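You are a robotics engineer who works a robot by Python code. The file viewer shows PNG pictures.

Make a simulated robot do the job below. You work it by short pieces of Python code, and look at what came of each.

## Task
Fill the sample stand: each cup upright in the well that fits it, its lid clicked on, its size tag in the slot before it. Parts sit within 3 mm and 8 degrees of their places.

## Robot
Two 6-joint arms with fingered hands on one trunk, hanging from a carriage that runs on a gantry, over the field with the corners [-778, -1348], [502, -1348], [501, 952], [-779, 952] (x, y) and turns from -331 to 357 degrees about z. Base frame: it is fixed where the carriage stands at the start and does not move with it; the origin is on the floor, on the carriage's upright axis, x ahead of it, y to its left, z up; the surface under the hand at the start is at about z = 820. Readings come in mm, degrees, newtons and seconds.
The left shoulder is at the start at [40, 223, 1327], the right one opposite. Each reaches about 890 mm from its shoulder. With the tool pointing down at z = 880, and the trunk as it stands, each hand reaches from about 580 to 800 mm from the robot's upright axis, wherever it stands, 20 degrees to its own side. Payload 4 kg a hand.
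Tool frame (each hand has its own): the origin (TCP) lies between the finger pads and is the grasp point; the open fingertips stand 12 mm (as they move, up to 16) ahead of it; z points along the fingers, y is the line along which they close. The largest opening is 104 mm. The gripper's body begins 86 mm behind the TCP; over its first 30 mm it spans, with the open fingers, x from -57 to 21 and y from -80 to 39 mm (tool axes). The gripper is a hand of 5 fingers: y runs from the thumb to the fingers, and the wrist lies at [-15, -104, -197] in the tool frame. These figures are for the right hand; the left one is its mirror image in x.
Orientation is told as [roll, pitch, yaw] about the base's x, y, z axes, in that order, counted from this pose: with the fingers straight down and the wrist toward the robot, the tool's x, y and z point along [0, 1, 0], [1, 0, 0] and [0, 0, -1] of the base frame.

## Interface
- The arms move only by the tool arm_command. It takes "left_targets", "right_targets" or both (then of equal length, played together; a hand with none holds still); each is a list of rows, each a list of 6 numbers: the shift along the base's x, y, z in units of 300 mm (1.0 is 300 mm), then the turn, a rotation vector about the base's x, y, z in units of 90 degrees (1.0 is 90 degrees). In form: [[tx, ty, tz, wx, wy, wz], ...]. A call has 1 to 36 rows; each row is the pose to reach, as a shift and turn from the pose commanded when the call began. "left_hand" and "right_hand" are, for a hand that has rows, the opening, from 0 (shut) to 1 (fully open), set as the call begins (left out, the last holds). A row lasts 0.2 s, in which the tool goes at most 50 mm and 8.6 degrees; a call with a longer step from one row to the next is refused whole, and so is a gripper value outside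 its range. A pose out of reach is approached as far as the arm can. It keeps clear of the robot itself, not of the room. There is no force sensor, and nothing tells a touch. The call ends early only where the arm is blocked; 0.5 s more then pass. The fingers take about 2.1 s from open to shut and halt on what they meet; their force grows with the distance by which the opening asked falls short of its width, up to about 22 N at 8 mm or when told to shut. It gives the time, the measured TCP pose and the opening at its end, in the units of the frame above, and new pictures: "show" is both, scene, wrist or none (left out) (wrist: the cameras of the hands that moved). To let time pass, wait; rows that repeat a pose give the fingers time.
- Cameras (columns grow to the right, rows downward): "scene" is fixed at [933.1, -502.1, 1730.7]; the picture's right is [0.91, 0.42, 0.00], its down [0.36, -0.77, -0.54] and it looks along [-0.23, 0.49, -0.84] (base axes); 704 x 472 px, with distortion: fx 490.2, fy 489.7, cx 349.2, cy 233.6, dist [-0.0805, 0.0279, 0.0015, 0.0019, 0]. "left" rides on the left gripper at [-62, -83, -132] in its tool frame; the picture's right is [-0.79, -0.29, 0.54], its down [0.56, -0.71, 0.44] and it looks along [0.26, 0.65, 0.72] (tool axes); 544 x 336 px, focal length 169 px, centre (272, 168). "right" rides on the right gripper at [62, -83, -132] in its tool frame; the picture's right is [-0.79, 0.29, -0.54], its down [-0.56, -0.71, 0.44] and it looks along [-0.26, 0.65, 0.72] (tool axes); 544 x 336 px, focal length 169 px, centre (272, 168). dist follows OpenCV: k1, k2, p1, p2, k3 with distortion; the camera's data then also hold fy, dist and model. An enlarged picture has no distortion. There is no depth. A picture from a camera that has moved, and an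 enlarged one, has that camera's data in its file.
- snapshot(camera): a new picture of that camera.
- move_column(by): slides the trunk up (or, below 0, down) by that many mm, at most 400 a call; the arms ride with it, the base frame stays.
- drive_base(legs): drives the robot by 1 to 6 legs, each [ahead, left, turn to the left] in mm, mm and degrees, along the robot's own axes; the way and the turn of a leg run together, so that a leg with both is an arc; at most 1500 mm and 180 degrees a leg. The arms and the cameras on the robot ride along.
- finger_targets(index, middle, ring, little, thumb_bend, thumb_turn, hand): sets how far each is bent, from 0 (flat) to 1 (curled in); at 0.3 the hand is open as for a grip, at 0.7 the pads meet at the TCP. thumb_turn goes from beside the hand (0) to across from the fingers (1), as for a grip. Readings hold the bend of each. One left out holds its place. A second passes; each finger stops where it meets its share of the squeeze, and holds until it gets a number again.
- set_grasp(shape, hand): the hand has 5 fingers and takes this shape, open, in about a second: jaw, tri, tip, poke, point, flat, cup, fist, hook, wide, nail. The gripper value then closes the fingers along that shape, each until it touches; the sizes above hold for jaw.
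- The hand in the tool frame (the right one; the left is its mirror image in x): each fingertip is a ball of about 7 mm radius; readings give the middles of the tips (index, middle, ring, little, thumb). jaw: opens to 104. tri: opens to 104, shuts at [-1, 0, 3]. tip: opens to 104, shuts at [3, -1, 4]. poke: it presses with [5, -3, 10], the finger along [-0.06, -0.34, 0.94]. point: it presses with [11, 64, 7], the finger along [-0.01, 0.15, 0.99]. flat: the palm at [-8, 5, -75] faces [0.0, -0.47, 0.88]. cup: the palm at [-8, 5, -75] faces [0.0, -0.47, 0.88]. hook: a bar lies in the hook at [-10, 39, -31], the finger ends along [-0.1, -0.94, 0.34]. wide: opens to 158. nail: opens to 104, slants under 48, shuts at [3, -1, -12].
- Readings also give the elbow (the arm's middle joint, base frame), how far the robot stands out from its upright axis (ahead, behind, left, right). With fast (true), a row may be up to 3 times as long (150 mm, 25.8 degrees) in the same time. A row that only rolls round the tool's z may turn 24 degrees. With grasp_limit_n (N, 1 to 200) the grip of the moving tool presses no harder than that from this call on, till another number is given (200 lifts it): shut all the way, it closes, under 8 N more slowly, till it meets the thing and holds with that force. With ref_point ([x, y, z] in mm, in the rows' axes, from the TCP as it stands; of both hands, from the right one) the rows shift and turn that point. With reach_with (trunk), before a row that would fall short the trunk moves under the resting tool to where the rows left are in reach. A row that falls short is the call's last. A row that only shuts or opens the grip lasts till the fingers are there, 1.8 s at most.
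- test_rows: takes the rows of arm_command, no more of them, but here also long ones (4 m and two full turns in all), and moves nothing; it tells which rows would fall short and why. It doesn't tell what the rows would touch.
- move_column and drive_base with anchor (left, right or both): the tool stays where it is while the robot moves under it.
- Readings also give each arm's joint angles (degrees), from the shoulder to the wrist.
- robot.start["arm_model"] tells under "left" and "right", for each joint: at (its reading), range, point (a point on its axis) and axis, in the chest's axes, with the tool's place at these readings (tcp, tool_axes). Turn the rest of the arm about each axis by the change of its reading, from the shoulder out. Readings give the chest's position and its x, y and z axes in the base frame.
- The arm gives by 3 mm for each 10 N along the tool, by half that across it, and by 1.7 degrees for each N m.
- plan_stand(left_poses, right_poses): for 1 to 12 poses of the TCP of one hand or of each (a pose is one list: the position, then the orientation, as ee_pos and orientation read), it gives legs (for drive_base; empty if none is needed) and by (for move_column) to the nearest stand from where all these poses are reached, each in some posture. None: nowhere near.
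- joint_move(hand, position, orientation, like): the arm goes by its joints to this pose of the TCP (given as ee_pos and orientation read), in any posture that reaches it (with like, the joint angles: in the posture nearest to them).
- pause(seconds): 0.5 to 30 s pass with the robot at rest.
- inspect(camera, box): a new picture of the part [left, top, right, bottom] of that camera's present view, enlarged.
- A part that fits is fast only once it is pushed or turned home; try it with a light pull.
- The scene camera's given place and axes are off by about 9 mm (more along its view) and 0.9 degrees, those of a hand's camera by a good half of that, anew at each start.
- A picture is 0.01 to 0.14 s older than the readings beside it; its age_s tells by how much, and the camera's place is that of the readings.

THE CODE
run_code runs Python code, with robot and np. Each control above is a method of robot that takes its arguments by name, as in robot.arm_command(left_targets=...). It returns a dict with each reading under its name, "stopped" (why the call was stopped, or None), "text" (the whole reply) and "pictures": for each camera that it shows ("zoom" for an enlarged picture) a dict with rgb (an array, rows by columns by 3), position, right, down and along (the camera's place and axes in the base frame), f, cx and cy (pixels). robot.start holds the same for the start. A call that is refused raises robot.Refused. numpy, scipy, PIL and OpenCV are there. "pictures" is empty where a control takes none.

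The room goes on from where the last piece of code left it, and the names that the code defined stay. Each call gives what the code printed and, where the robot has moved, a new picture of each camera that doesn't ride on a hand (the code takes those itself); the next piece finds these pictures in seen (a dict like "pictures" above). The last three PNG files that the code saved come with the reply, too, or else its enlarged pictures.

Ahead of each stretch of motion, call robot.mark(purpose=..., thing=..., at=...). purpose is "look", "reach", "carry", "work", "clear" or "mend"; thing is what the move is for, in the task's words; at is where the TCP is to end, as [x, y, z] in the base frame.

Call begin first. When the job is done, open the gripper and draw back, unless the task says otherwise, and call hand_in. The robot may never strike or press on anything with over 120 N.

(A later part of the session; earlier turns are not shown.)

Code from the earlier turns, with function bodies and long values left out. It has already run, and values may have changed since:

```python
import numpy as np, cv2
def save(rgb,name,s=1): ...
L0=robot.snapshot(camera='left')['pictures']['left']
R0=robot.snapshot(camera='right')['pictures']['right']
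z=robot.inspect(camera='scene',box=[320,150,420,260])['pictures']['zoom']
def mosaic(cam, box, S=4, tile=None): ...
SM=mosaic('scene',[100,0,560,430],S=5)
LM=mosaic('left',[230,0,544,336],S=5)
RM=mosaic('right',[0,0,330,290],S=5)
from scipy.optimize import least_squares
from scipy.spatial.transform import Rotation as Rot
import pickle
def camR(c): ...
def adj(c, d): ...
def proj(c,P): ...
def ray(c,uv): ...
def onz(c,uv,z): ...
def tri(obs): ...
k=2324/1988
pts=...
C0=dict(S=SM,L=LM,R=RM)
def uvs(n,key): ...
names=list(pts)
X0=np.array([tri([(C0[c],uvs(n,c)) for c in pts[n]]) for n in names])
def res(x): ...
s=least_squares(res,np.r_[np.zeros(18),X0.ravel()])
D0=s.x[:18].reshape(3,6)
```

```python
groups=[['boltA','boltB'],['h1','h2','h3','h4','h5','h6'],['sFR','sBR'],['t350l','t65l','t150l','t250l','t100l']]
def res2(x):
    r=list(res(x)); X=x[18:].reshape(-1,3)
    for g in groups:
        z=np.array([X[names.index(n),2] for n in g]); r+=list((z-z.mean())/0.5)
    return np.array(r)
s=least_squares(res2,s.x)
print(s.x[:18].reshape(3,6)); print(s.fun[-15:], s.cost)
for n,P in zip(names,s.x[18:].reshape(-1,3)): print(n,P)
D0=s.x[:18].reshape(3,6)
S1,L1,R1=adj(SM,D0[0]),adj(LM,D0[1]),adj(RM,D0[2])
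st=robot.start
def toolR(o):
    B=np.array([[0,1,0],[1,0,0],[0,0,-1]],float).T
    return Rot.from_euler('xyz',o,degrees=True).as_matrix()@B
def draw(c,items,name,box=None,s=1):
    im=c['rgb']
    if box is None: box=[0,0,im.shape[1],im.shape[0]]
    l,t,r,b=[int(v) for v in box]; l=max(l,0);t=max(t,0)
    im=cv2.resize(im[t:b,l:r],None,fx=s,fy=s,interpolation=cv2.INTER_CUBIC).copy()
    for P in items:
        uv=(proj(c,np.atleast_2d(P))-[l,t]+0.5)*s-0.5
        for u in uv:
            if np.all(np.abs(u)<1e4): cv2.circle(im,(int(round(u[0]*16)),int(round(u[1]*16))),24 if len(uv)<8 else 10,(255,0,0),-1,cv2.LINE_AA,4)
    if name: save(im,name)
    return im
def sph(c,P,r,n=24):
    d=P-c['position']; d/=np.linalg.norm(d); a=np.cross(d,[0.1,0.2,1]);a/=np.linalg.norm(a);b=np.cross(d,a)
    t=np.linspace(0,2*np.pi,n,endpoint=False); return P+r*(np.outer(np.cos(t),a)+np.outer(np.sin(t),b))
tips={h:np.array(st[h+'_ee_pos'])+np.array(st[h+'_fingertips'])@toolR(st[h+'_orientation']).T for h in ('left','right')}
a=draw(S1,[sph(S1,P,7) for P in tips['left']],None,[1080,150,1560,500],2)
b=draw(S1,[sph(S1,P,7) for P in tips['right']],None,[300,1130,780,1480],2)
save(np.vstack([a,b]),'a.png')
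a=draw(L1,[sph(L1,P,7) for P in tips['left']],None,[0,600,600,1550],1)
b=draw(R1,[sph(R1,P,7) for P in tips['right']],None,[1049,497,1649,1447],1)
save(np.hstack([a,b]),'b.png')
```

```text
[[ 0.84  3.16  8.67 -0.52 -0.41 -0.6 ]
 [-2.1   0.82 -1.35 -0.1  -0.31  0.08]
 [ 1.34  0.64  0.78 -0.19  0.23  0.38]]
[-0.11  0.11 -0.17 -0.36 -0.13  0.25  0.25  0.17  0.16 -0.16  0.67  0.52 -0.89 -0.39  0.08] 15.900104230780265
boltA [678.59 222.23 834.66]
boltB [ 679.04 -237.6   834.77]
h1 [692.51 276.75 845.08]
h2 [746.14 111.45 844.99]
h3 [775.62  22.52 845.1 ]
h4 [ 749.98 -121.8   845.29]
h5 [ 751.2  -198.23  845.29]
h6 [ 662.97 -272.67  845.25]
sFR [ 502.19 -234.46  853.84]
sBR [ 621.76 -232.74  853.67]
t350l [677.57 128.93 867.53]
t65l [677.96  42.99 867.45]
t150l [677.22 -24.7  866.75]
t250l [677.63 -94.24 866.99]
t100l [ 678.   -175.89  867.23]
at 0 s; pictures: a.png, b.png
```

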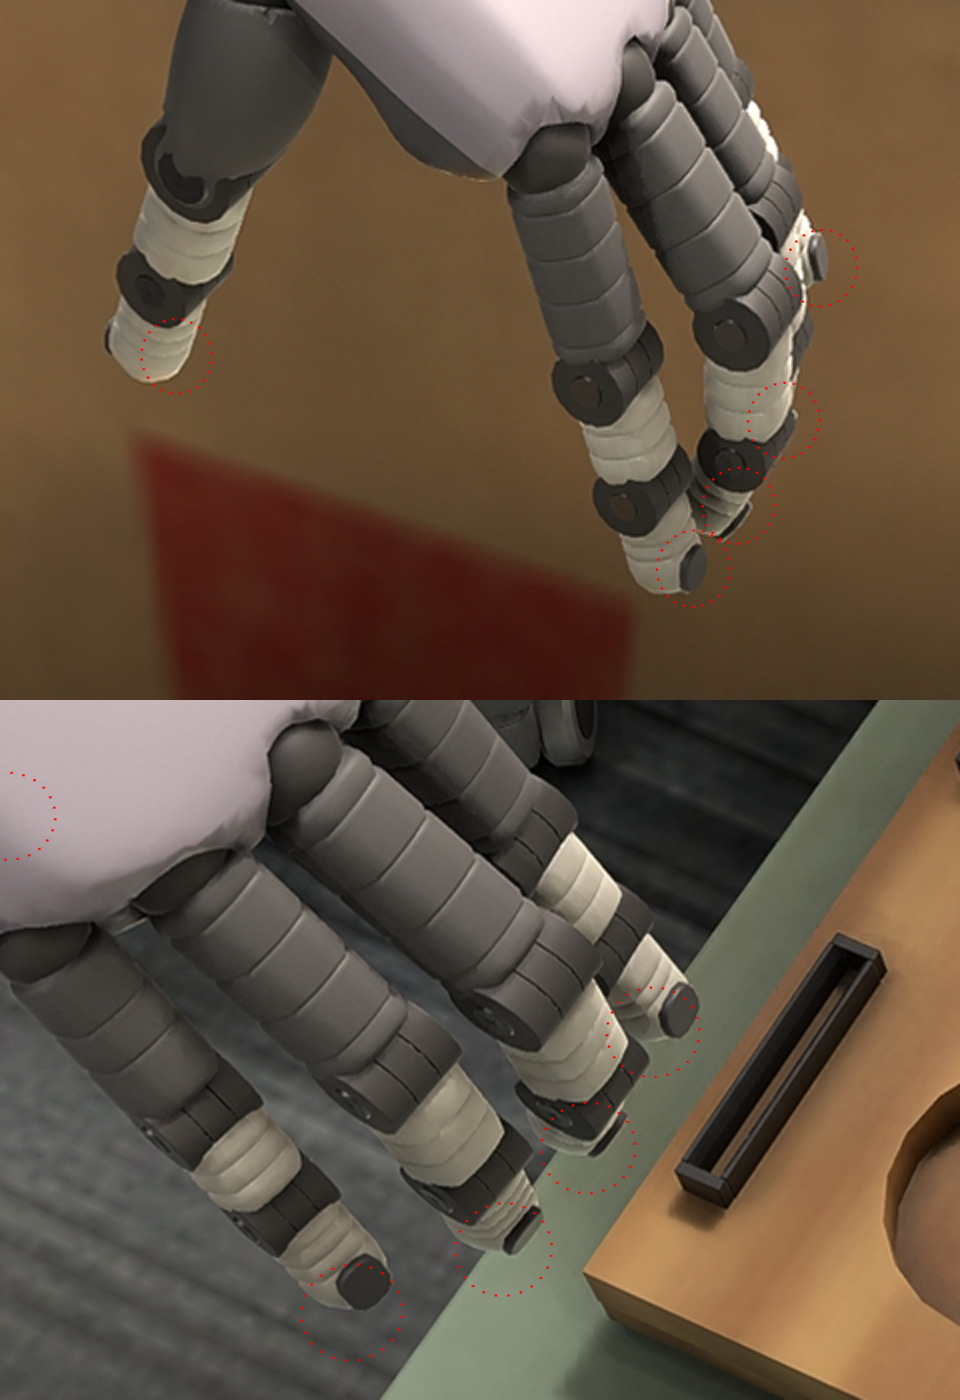

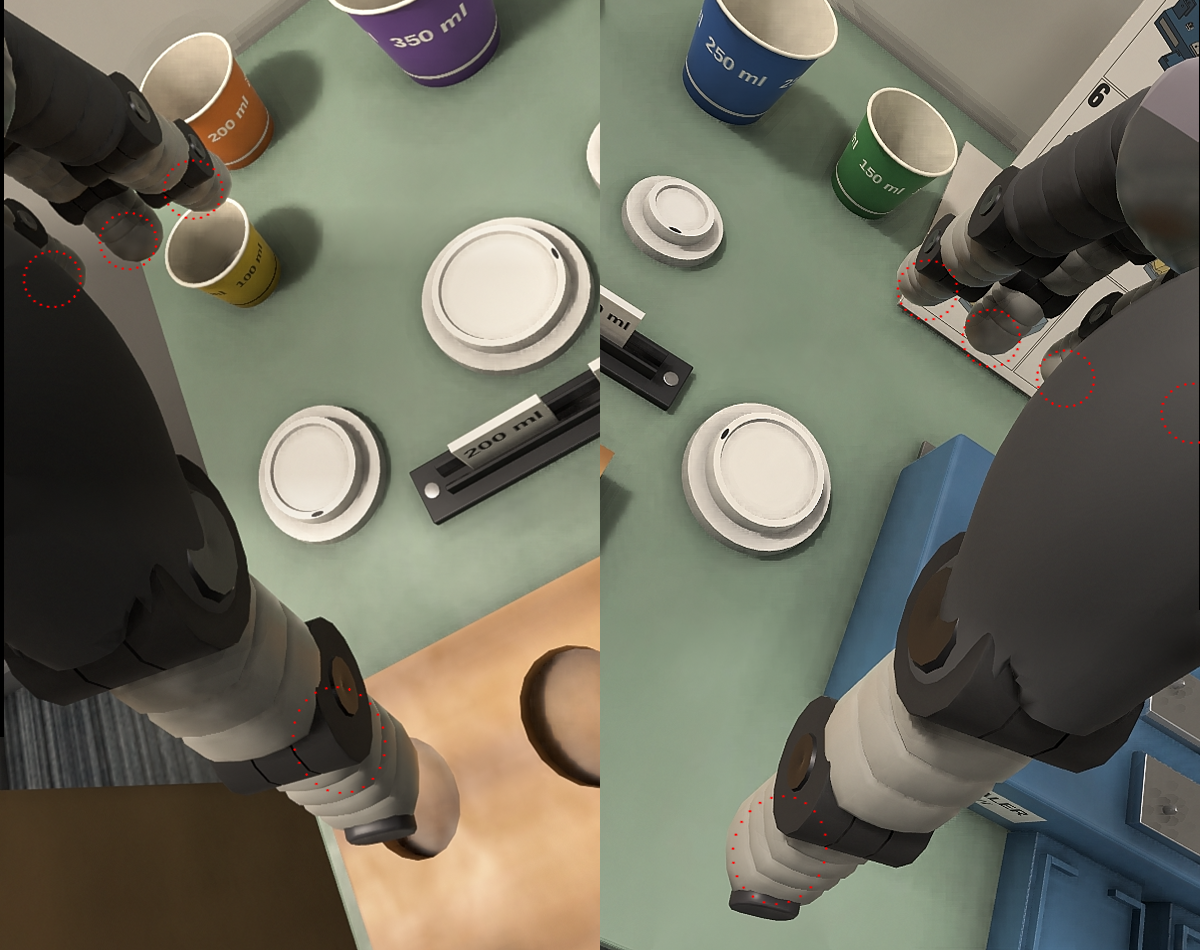

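```python
anch=[('S',tips['left'][4],np.array([150,343])/2+[1080,150]),('S',tips['left'][0],np.array([665,557])/2+[1080,150]),
('S',tips['right'][3],np.array([345,567])/2+[300,1130]),('S',tips['right'][2],np.array([495,510])/2+[300,1130]),('S',tips['right'][1],np.array([582,412])/2+[300,1130]),('S',tips['right'][0],np.array([655,297])/2+[300,1130]),
('L',tips['left'][4],np.array([365,778+600])),('L',tips['left'][0],np.array([203,182+600])),('L',tips['left'][1],np.array([130,232+600])),
('R',tips['right'][4],np.array([177+1049,848+497])),('R',tips['right'][0],np.array([325+1049,277+497])),('R',tips['right'][1],np.array([392+1049,325+497]))]
def res3(x):
    r=list(res2(x)); D=dict(S=x[:6],L=x[6:12],R=x[12:18]); C={c:adj(C0[c],D[c]) for c in C0}
    for c,P,uv in anch:
        dist=np.linalg.norm(P-C[c]['position']); r+=list((proj(C[c],P)-uv)*dist/C[c]['f']/1.2)
    return np.array(r)
s=least_squares(res3,s.x)
print(s.x[:18].reshape(3,6)); print(s.fun[-24:], s.cost)
for n,P in zip(names,s.x[18:].reshape(-1,3)): print(n,P)
D0=s.x[:18].reshape(3,6)
S1,L1,R1=adj(SM,D0[0]),adj(LM,D0[1]),adj(RM,D0[2])
def ortho(c,z,xr,yr,s=2):
    # image: up = +x, left = +y
    xs=np.arange(xr[1],xr[0],-1/s); ys=np.arange(yr[1],yr[0],-1/s)
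    X,Y=np.meshgrid(xs,ys,indexing='ij'); uv=proj(c,np.stack([X,Y,np.full_like(X,z)],-1)).astype(np.float32)
    return cv2.remap(c['rgb'],uv[...,0],uv[...,1],cv2.INTER_CUBIC)
def grid(im,xr,yr,s,step=50):
    im=im.copy()
    for x in np.arange(np.ceil(xr[0]/step)*step,xr[1],step):
        v=int((xr[1]-x)*s); cv2.line(im,(0,v),(12,v),(255,255,0),1); cv2.putText(im,str(int(x)),(14,v+4),0,0.45,(255,255,0),1)
    for y in np.arange(np.ceil(yr[0]/step)*step,yr[1],step):
        u=int((yr[1]-y)*s); cv2.line(im,(u,0),(u,12),(255,255,0),1); cv2.putText(im,str(int(y)),(u-12,26),0,0.45,(255,255,0),1)
    return im
zs=s.x[18:].reshape(-1,3)[names.index('sFR'),2]
xr,yr=(470,650),(-270,370)
save(np.vstack([grid(ortho(c,zs,xr,yr,2.5),xr,yr,2.5) for c in (S1,L1,R1)]),'a.png')
```

```text
[[ 1.6   5.01 -2.33 -0.76 -0.15 -0.59]
 [-5.07  1.13  5.45 -0.12 -0.03  0.21]
 [ 1.21  2.69  4.04 -0.27  0.32  0.5 ]]
[ 0.49 -0.11 -0.16 -0.54  0.49  0.58  0.37 -0.01 -0.19 -0.26 -1.44 -0.11 -0.42 -2.23 -0.52  0.77  0.56  1.46 -0.03 -0.25  0.28  0.33 -0.2   0.59] 28.517691736531706
boltA [684.57 226.5  825.05]
boltB [ 683.54 -240.65  825.14]
h1 [698.86 281.76 835.65]
h2 [752.71 114.09 835.57]
h3 [782.43  23.67 835.66]
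h4 [ 755.98 -122.93  835.83]
h5 [ 757.   -200.64  835.82]
h6 [ 667.05 -276.28  835.81]
sFR [ 503.67 -237.01  844.28]
sBR [ 625.26 -235.54  844.17]
t350l [683.09 132.06 858.48]
t65l [683.29  44.75 858.38]
t150l [682.37 -24.03 857.66]
t250l [682.6  -94.71 857.9 ]
t100l [ 682.74 -177.72  858.13]
at 0 s; pictures: a.png
```

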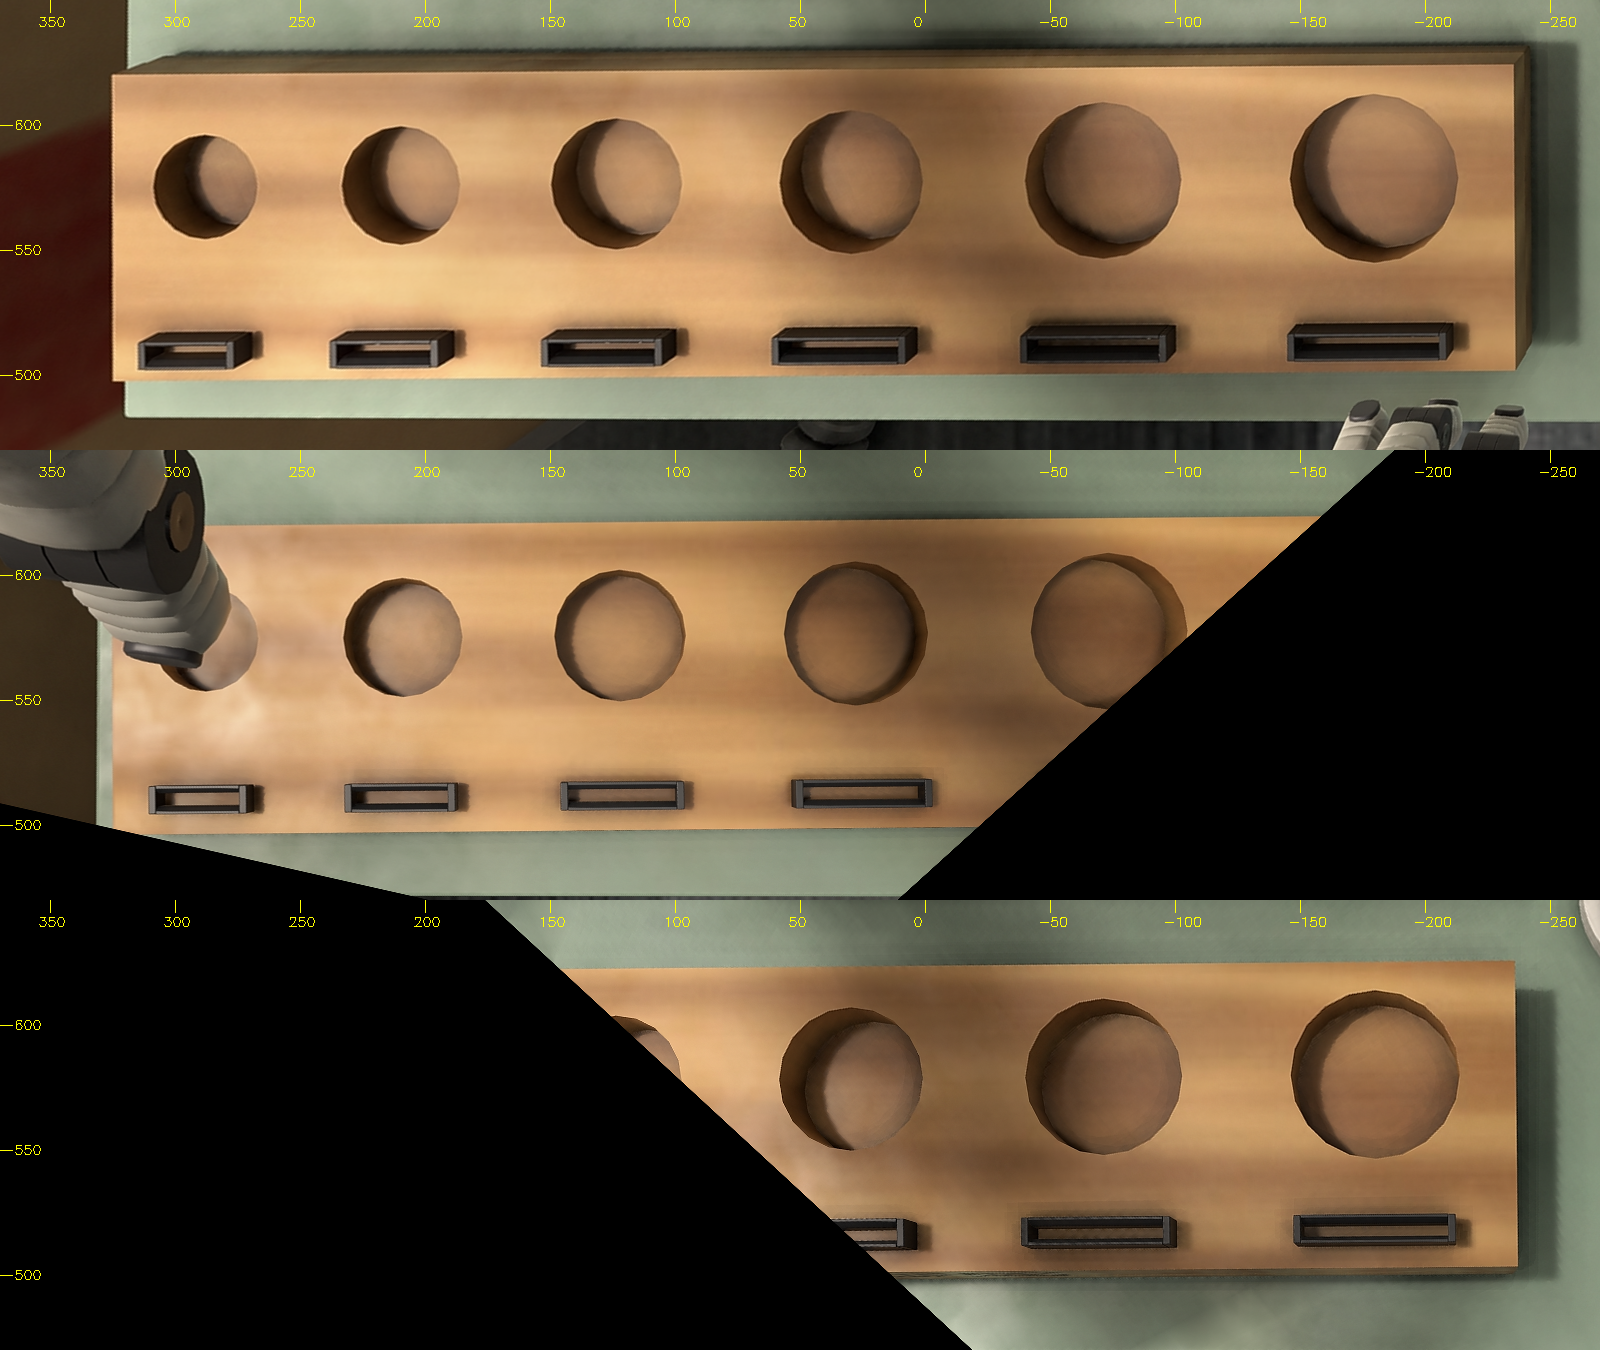

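```python
from scipy.ndimage import map_coordinates, gaussian_filter1d
def samp(im,uv):
    uv=uv.astype(np.float32); return cv2.remap(im,uv[...,0],uv[...,1],cv2.INTER_LINEAR,borderValue=(np.nan,)*3)
def circ(c3,r,n=90,t=None):
    if t is None: t=np.linspace(0,2*np.pi,n,endpoint=False)
    return np.array(c3)+r*np.stack([np.cos(t),np.sin(t),0*t],-1)
def fim(c):
    if '_f' not in c: c['_f']=cv2.GaussianBlur(c['rgb'].astype(np.float32),(0,0),0.8)
    return c['_f']
def edges(c,c3,r,w=3,pol=0,n=90,tr=None,thr=6):
    t=np.linspace(0,2*np.pi,n,endpoint=False) if tr is None else np.linspace(tr[0],tr[1],n)
    rr=np.arange(r-w,r+w+1e-6,0.1)
    P=np.array(c3)+rr[None,:,None]*np.stack([np.cos(t),np.sin(t),0*t],-1)[:,None,:]
    uv=proj(c,P); I=samp(fim(c),uv)
    g=gaussian_filter1d(I,2,axis=1,order=1,mode='nearest')*10
    G=np.linalg.norm(g,axis=-1)/1.73 if pol==0 else pol*g.mean(-1)
    ok=~np.isnan(G).any(1); G=np.nan_to_num(G); j=G.argmax(1); m=G.max(1)
    ok&=(j>1)&(j<len(rr)-2)&(m>thr)
    return uv[np.arange(len(t)),j][ok]
def cres(c,uv,c3,r):
    Q=onz(c,uv,c3[2]); return np.hypot(Q[:,0]-c3[0],Q[:,1]-c3[1])-r
for m in (SM,LM,RM): fim(m)
S1,L1,R1=adj(SM,D0[0]),adj(LM,D0[1]),adj(RM,D0[2]); C1=dict(S=S1,L=L1,R=R1)
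cu={'yellow':dict(S=(1567,695,55),L=(207,842)),'orange':dict(S=(1755,789,73),L=(190,678)),'purple':dict(S=(1588,952,94),L=(398,549),R=(833,122)),
'red':dict(S=(1377,1153,54),L=(675,506),R=(972,396)),'blue':dict(S=(1322,1397,95),L=(912,237),R=(1221,501)),'green':dict(S=(1217,1638,83),L=(1160,78),R=(1360,630))}
OB={}
for n,o in cu.items():
    P=tri([(C1[c],np.array(v[:2])*(k if c=='S' else 1)) for c,v in o.items()])
    r=o['S'][2]*k*((P-S1['position'])@S1['along'])/S1['f']
    OB[n]=dict(p=np.r_[P,r],cams=list(o),pol=-1); print(n,P,r)
for i,(x,y,r,cs) in enumerate([(575,288,20.7,'S'),(576,210,23.5,'SL'),(576.5,123,26,'SL'),(577,29.5,28.5,'SLR'),(578,-71,31,'SLR'),(579,-179.5,33.5,'SR')]):
    OB[f'w{i}']=dict(p=np.array([x,y,844.2,r]),cams=list(cs),pol=0)
xr,yr=(620,960),(-360,360)
save(np.vstack([grid(ortho(c,835.7,xr,yr,2),xr,yr,2) for c in (S1,L1,R1)]),'a.png')
```

```text
yellow [862.07 270.41 870.13] 30.199153711432096
orange [971.75 232.61 889.86] 37.955163752423104
purple [924.84  87.31 906.74] 45.51387336321475
red [869.8  -34.94 862.49] 25.935626149125763
blue [ 893.04 -173.26  893.4 ] 41.09482821003621
green [ 893.11 -283.7   881.03] 34.197478341403624
at 0 s; pictures: none, as the robot has not moved
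```

View /workdir/runs/start0/a.png

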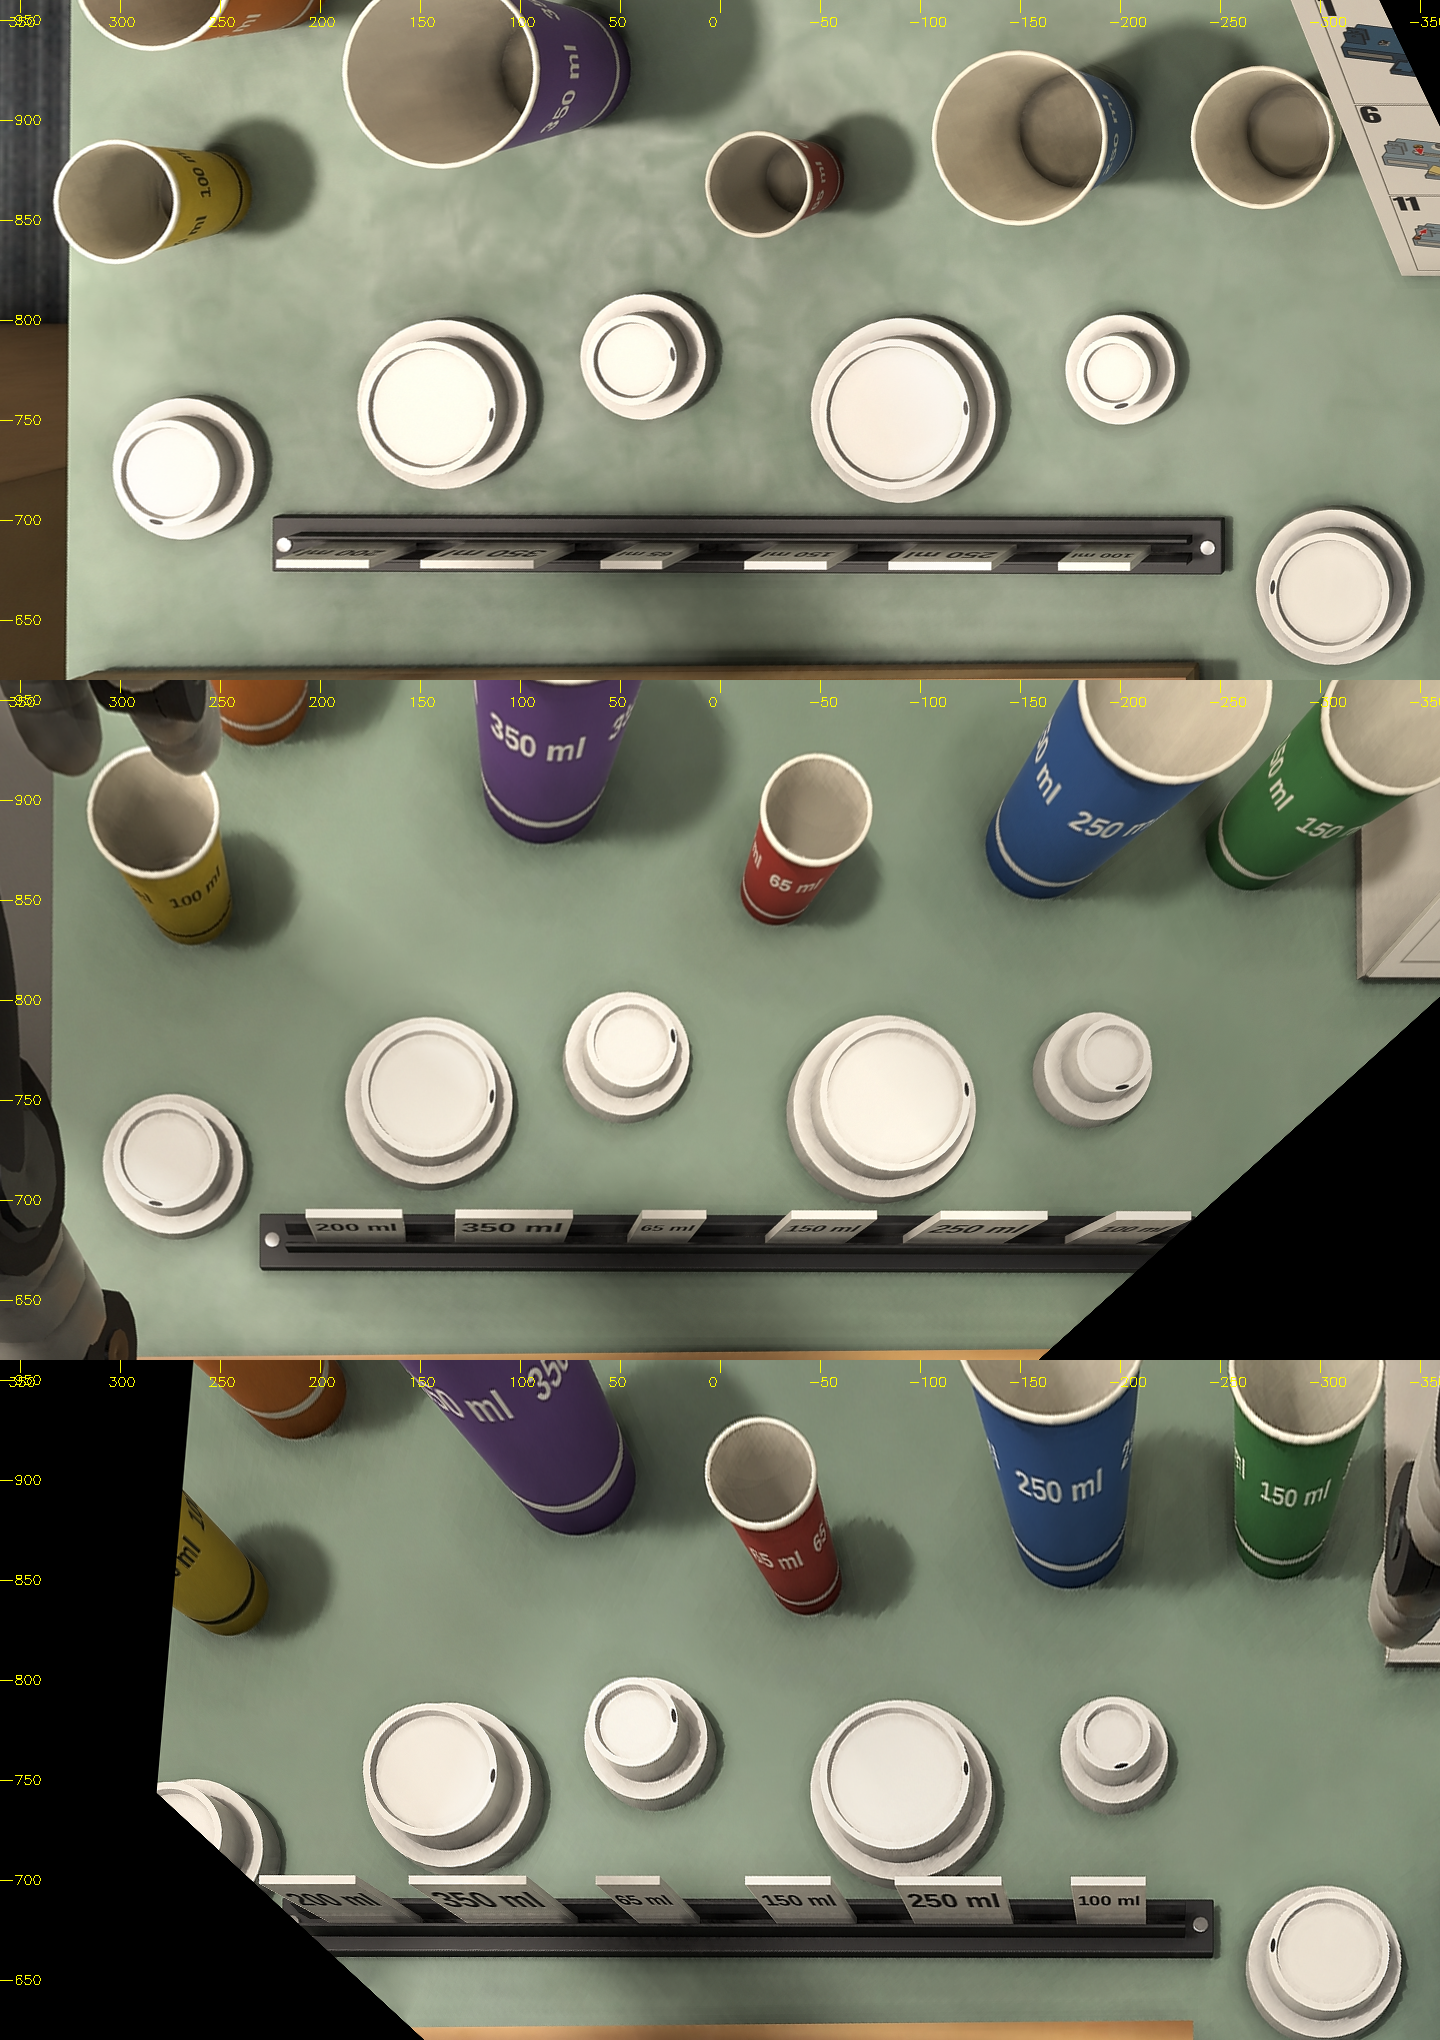

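```python
for n,(x,y,r,cs) in dict(l150=(723,276,35.5,'SL'),l250=(757,143,42.5,'SLR'),l100=(780,42.5,31.5,'SLR'),l350=(754,-91,46,'SLR'),l65=(774,-199,27.5,'SLR'),l200=(667,-305,39,'SR')).items():
    OB[n]=dict(p=np.array([x,y,827.,r]),cams=list(cs),pol=-1)
def collect(C,OB,w):
    E=[]
    for n,o in OB.items():
        p=o['p']
        for c in o['cams']:
            cam=C[c]
            if n[0]=='l':
                a=np.arctan2(p[1]-cam['position'][1],p[0]-cam['position'][0])
                # flange top edge at the sides and far side (boss may hide the far middle)
                for tr in ((a+0.7,a+1.5),(a-1.5,a-0.7)):
                    E.append((n,c,edges(cam,p[:3],p[3],w,-1,15,tr,10)))
                if c=='S': E.append((n,c,edges(cam,p[:3],p[3],min(w,1.5),-1,30,(a+1.9,a+4.4),10)))
            else: E.append((n,c,edges(cam,p[:3],p[3],w,o['pol'],60)))
    return E
on=list(OB); nb=len(s.x)
def res4(x,E):
    r=list(res3(x[:nb])); C={c:adj(C0[c],x[6*i:6*i+6]) for i,c in enumerate('SLR')}
    Pp=x[nb:].reshape(-1,4)
    for n,c,uv in E:
        if len(uv): 
            p=Pp[on.index(n)]; e=cres(C[c],uv,p[:3],p[3])/0.3
            r+=list(np.sign(e)*np.sqrt(np.log1p(e**2))*0.6)
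    zw=Pp[[on.index(f'w{i}') for i in range(6)],2]; r+=list((zw-x[18:nb].reshape(-1,3)[names.index('sFR'),2])/0.1)
    zl=Pp[[i for i,n in enumerate(on) if n[0]=='l'],2]; r+=list((zl-zl.mean())/0.1)
    return np.array(r)
x=np.r_[s.x,np.concatenate([OB[n]['p'] for n in on])]
for w in (3,2,1.2):
    E=collect(C1,OB,w)
    s4=least_squares(res4,x,args=(E,),max_nfev=15); x=s4.x
    C1={c:adj(C0[c],x[6*i:6*i+6]) for i,c in enumerate('SLR')}
    for n,p in zip(on,x[nb:].reshape(-1,4)): OB[n]['p']=p
print(x[:18].reshape(3,6))
for n in on:
    p=OB[n]['p']; print(n,p,[(c,len(uv),round(float(np.median(np.abs(cres(C1[c],uv,p[:3],p[3])))),2)) for m,c,uv in E if m==n and len(uv)])
for n,P in zip(names,x[18:nb].reshape(-1,3)): print(n,P)
S1,L1,R1=C1['S'],C1['L'],C1['R']; D0=x[:18].reshape(3,6)
items=[circ(o['p'][:3],o['p'][3],40) for o in OB.values()]
draw(S1,items,'a.png',[700,550,2200,2050]); draw(R1,items,'b.png'); 
```

```text
[[ 5.16  5.5  -1.58 -0.7  -0.39 -0.59]
 [-5.17  0.75  6.58 -0.19  0.04  0.16]
 [ 1.45  3.64  3.52 -0.16  0.28  0.53]]
yellow [860.94 269.58 871.84  29.82] [('S', 60, 0.1), ('L', 51, 0.09)]
orange [970.68 235.29 890.63  37.37] [('S', 60, 0.1), ('L', 50, 0.2)]
purple [924.6   87.3  908.93  44.8 ] [('S', 60, 0.1), ('L', 60, 0.11), ('R', 60, 0.23)]
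red [869.32 -34.29 864.14  25.89] [('S', 60, 0.11), ('L', 60, 0.11), ('R', 60, 0.19)]
blue [ 893.81 -172.53  894.75   40.87] [('S', 60, 0.1), ('L', 60, 0.16), ('R', 60, 0.18)]
green [ 893.62 -282.5   882.58   33.88] [('S', 60, 0.11), ('L', 60, 0.28), ('R', 60, 0.19)]
w0 [574.72 286.   846.71  20.65] [('S', 60, 0.1)]
w1 [575.36 208.14 846.66  23.43] [('S', 60, 0.1), ('L', 60, 0.1)]
w2 [576.19 122.06 846.7   25.91] [('S', 60, 0.1), ('L', 60, 0.1)]
w3 [577.14  28.48 846.75  28.38] [('S', 58, 0.1), ('L', 60, 0.1), ('R', 59, 0.11)]
w4 [578.1  -72.04 846.75  30.91] [('S', 60, 0.1), ('L', 45, 0.11), ('R', 60, 0.11)]
w5 [ 579.12 -180.07  846.72   33.32] [('S', 60, 0.1), ('R', 60, 0.11)]
l150 [722.09 276.5  826.53  35.7 ] [('S', 15, 0.11), ('S', 15, 0.12), ('S', 30, 0.09), ('L', 15, 0.1), ('L', 15, 0.2)]
l250 [754.78 146.03 826.49  42.65] [('S', 15, 0.01), ('S', 15, 0.09), ('S', 30, 0.1), ('L', 15, 0.01), ('L', 15, 0.1), ('R', 15, 0.1), ('R', 15, 0.09)]
l100 [778.96  44.55 826.42  31.59] [('S', 15, 0.1), ('S', 15, 0.03), ('S', 30, 0.1), ('L', 15, 0.03), ('L', 15, 0.01), ('R', 15, 0.08), ('R', 15, 0.1)]
l350 [752.19 -86.78 826.45  46.6 ] [('S', 15, 0.0), ('S', 15, 0.01), ('S', 30, 0.1), ('L', 15, 0.07), ('L', 15, 0.12), ('R', 15, 0.01), ('R', 15, 0.12)]
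l65 [ 773.   -196.15  826.37   27.61] [('S', 15, 0.0), ('S', 15, 0.01), ('S', 30, 0.1), ('L', 15, 0.09), ('L', 15, 0.09), ('R', 15, 0.1), ('R', 15, 0.1)]
l200 [ 663.46 -304.07  826.53   39.21] [('S', 15, 0.0), ('S', 15, 0.11), ('S', 30, 0.09), ('R', 15, 0.19), ('R', 15, 0.19)]
boltA [683.81 225.78 826.14]
boltB [ 683.04 -240.5   826.12]
h1 [698.   280.99 836.34]
h2 [751.88 114.19 836.27]
h3 [781.74  23.91 836.29]
h4 [ 755.71 -122.45  836.36]
h5 [ 756.9  -200.03  836.3 ]
h6 [ 666.62 -276.06  836.38]
sFR [ 503.2  -237.08  846.71]
sBR [ 624.72 -235.55  846.18]
t350l [682.4  132.22 859.1 ]
t65l [682.84  45.01 858.9 ]
t150l [682.1  -23.68 858.12]
t250l [682.51 -94.28 858.29]
t100l [ 682.84 -177.19  858.46]
at 0 s; pictures: a.png, b.png
```

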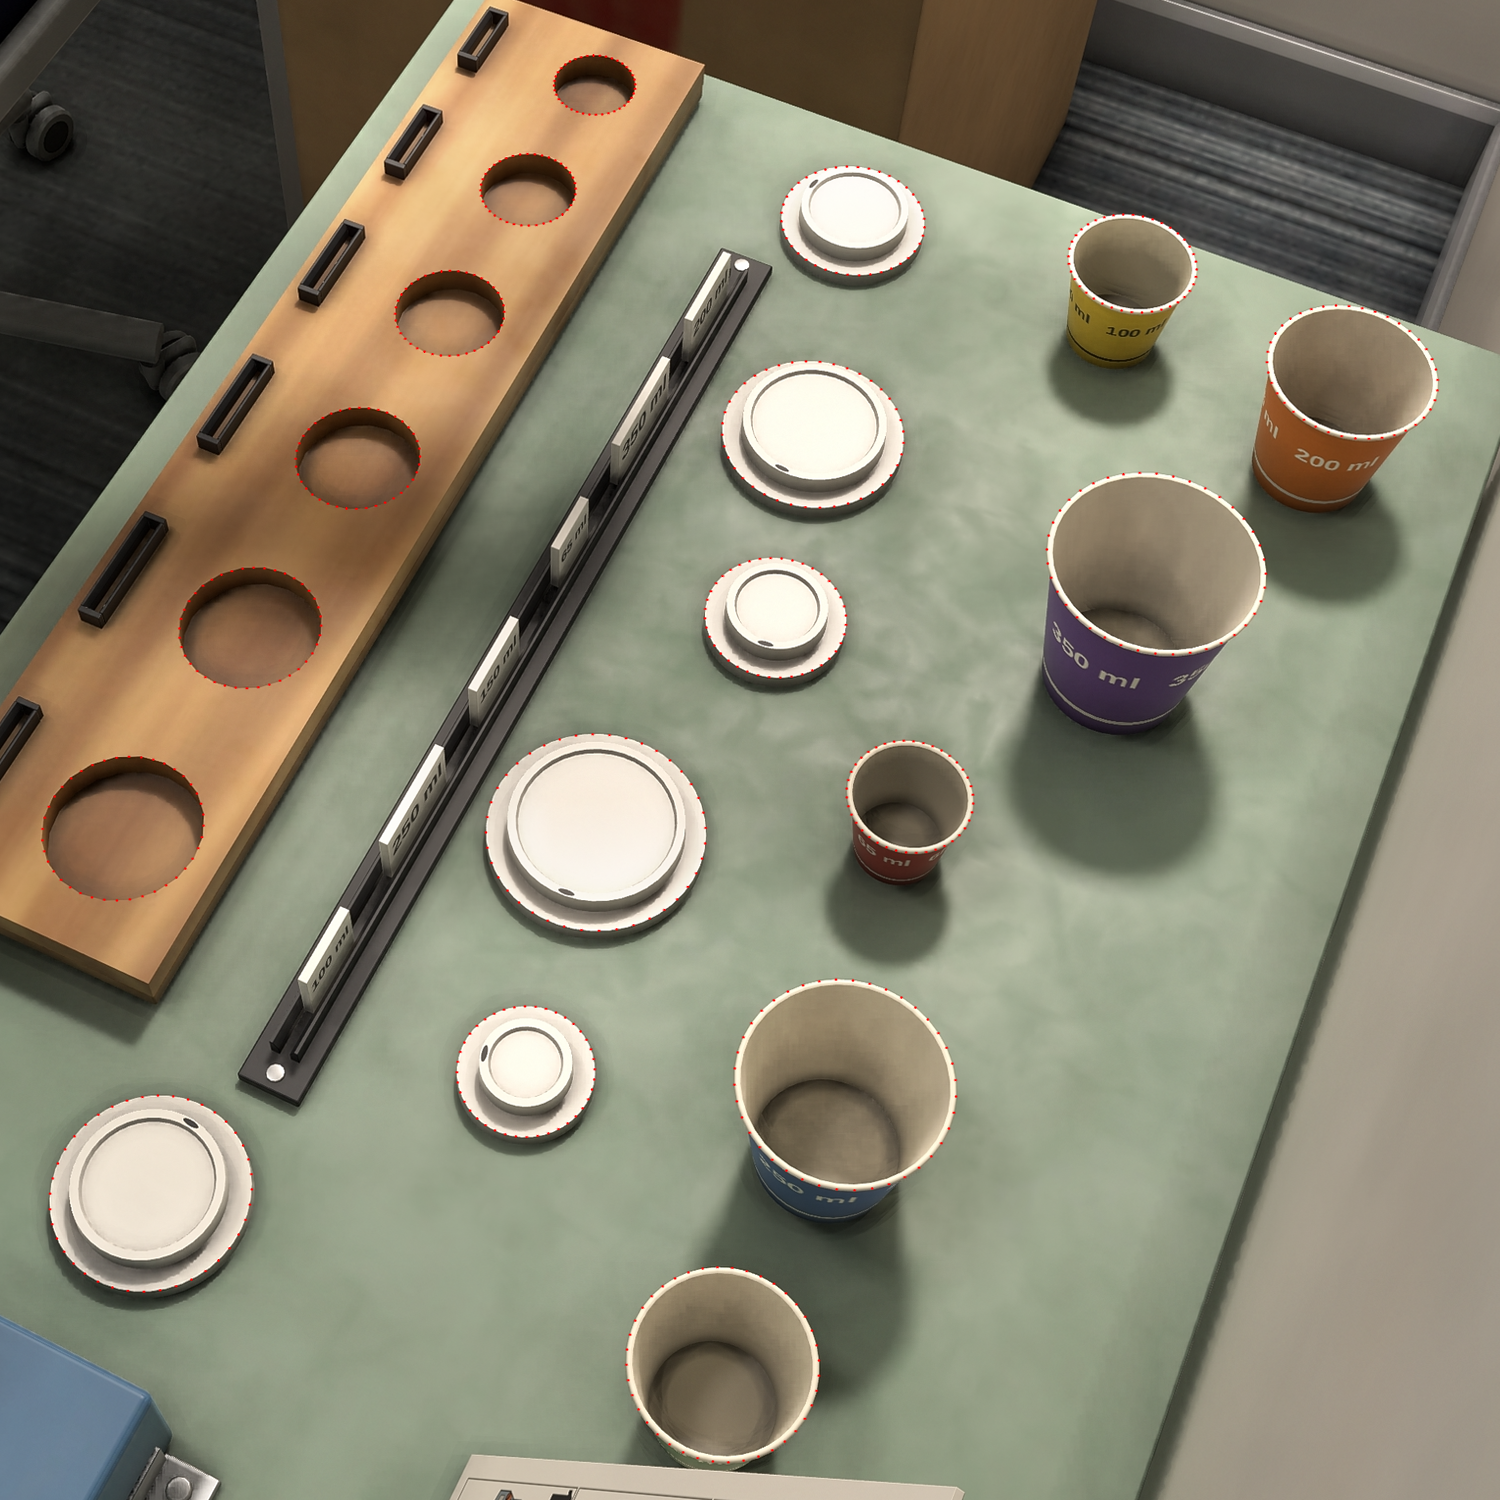

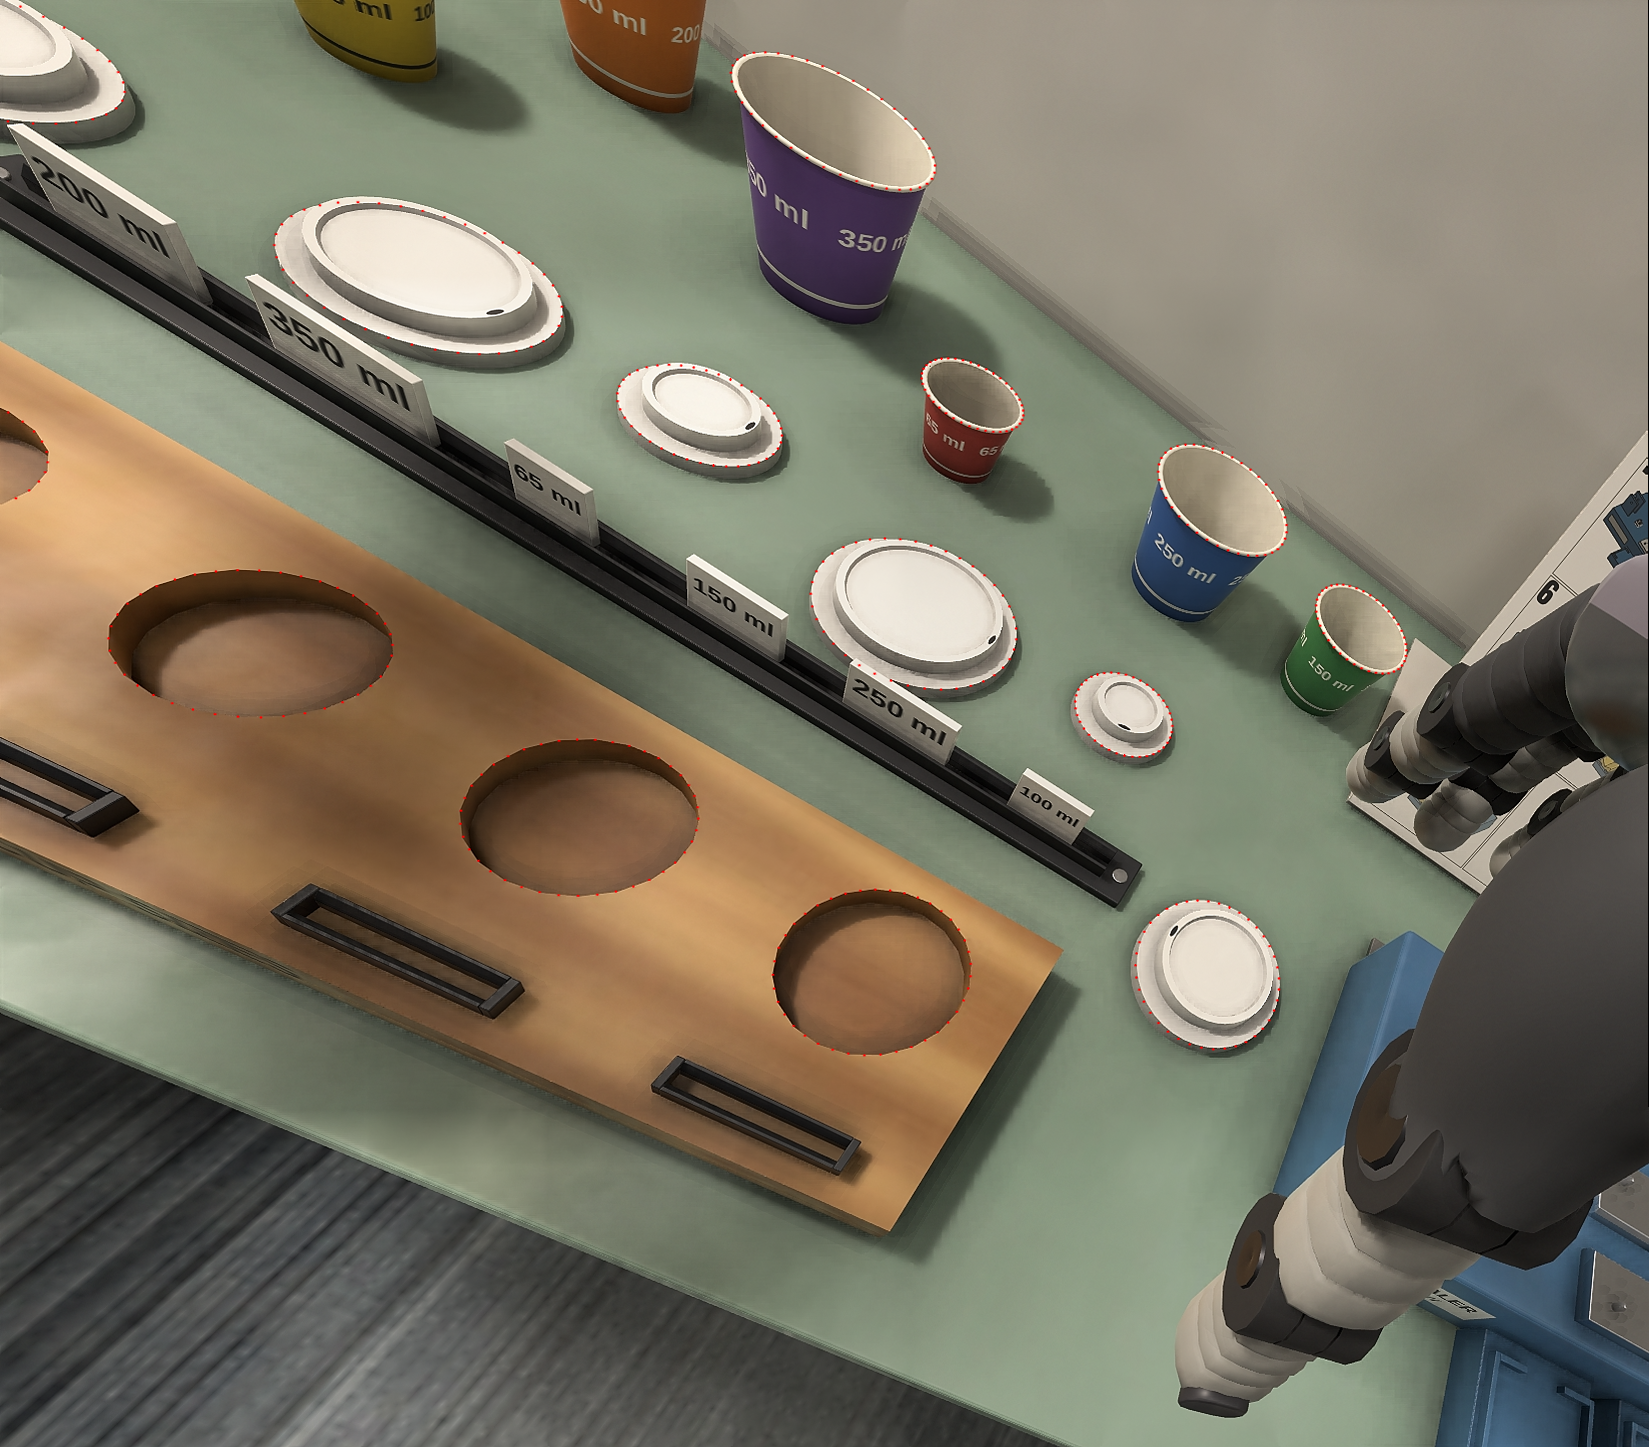

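```python
def scan(cams,c3,r,zs,rs,trf,pol=0):
    best=[]
    for z in zs:
        for rr in rs:
            sc=0
            for c in cams:
                t=trf(c); e=np.stack([np.cos(t),np.sin(t),0*t],-1); P=np.array([c3[0],c3[1],z])
                a=samp(fim(c),proj(c,P+(rr+0.5)*e)[None]); b=samp(fim(c),proj(c,P+(rr-0.5)*e)[None])
                sc+=np.nanmean(np.linalg.norm(a-b,axis=-1))
            best.append((sc,z,rr))
    return sorted(best)[-1]
def ang(c,p): return np.arctan2(p[1]-c['position'][1],p[0]-c['position'][0])
for n in ['w1','w3','w4']:
    p=OB[n]['p']; print(n,scan([C1[c] for c in OB[n]['cams']],p,0,np.arange(822,842,0.5),[p[3]],lambda c:ang(c,p)+np.linspace(-1,1,30)))
for n in cu:
    p=OB[n]['p']; cs=[C1[c] for c in OB[n]['cams'] if not(n=='green' and c=='S')]
    print(n,scan(cs,p,0,np.arange(819,823,0.5),np.arange(p[3]*0.6,p[3]*0.8,0.25),lambda c:ang(c,p)+np.pi+np.linspace(-1.1,1.1,30)))
for n in on:
  if n[0]=='l':
    p=OB[n]['p']; cs=[C1[c] for c in OB[n]['cams']]
    print(n,'bottom',scan(cs[1:],p,0,np.arange(817,824,0.25),[p[3]],lambda c:ang(c,p)+np.pi+np.linspace(-1.1,1.1,30)),'boss',scan(cs,p,0,np.arange(833,839,0.25),np.arange(p[3]-11.5,p[3]-8.5,.25),lambda c:ang(c,p)+np.pi+np.linspace(-1.3,1.3,30)))
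xr,yr=(495,530),(-220,320)
ims=[]
for z in (854.5,):
    for c in (S1,L1,R1): ims.append(grid(ortho(c,z,xr,(40,320),6),xr,(40,320),6,10))
    for c in (S1,L1,R1): ims.append(grid(ortho(c,z,xr,(-220,60),6),xr,(-220,60),6,10))
save(np.vstack(ims),'a.png')
xr=(670,700); ims=[]
for c in (S1,L1,R1): ims.append(grid(ortho(c,858.5,xr,(-10,230),7),xr,(-10,230),7,10))
for c in (S1,L1,R1): ims.append(grid(ortho(c,858.5,xr,(-230,10),7),xr,(-230,10),7,10))
save(np.vstack(ims),'b.png')
```

```text
w1 (np.float32(36.68034), np.float64(825.0), np.float64(23.42825034539448))
w3 (np.float32(46.794075), np.float64(833.0), np.float64(28.38343892911044))
w4 (np.float32(64.58554), np.float64(832.5), np.float64(30.90791500316438))
yellow (np.float32(52.052338), np.float64(822.5), np.float64(18.63998948288721))
orange (np.float32(75.657486), np.float64(822.5), np.float64(24.424680742235616))
purple (np.float32(106.54939), np.float64(822.5), np.float64(27.13266138894126))
red (np.float32(135.7801), np.float64(822.5), np.float64(18.535350333617696))
blue (np.float32(125.99983), np.float64(822.5), np.float64(25.019968258693535))
green (np.float32(108.13463), np.float64(822.5), np.float64(21.079162638483528))
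l150 bottom (np.float32(29.818123), np.float64(819.25), np.float64(35.69977491642293)) boss (np.float32(249.40842), np.float64(836.0), np.float64(26.449774916422932))
l250 bottom (np.float32(61.813328), np.float64(819.5), np.float64(42.64938660583429)) boss (np.float32(397.65417), np.float64(836.5), np.float64(33.64938660583429))
l100 bottom (np.float32(51.389923), np.float64(818.75), np.float64(31.5949042812416)) boss (np.float32(373.38156), np.float64(836.25), np.float64(22.5949042812416))
l350 bottom (np.float32(50.484177), np.float64(818.75), np.float64(46.6038370171045)) boss (np.float32(385.61945), np.float64(837.25), np.float64(37.8538370171045))
l65 bottom (np.float32(47.440987), np.float64(818.5), np.float64(27.606671704998906)) boss (np.float32(322.50006), np.float64(836.0), np.float64(18.606671704998906))
l200 bottom (np.float32(33.540466), np.float64(820.0), np.float64(39.208568586544985)) boss (np.float32(240.9754), np.float64(838.5), np.float64(30.458568586544985))
at 0 s; pictures: a.png, b.png
```

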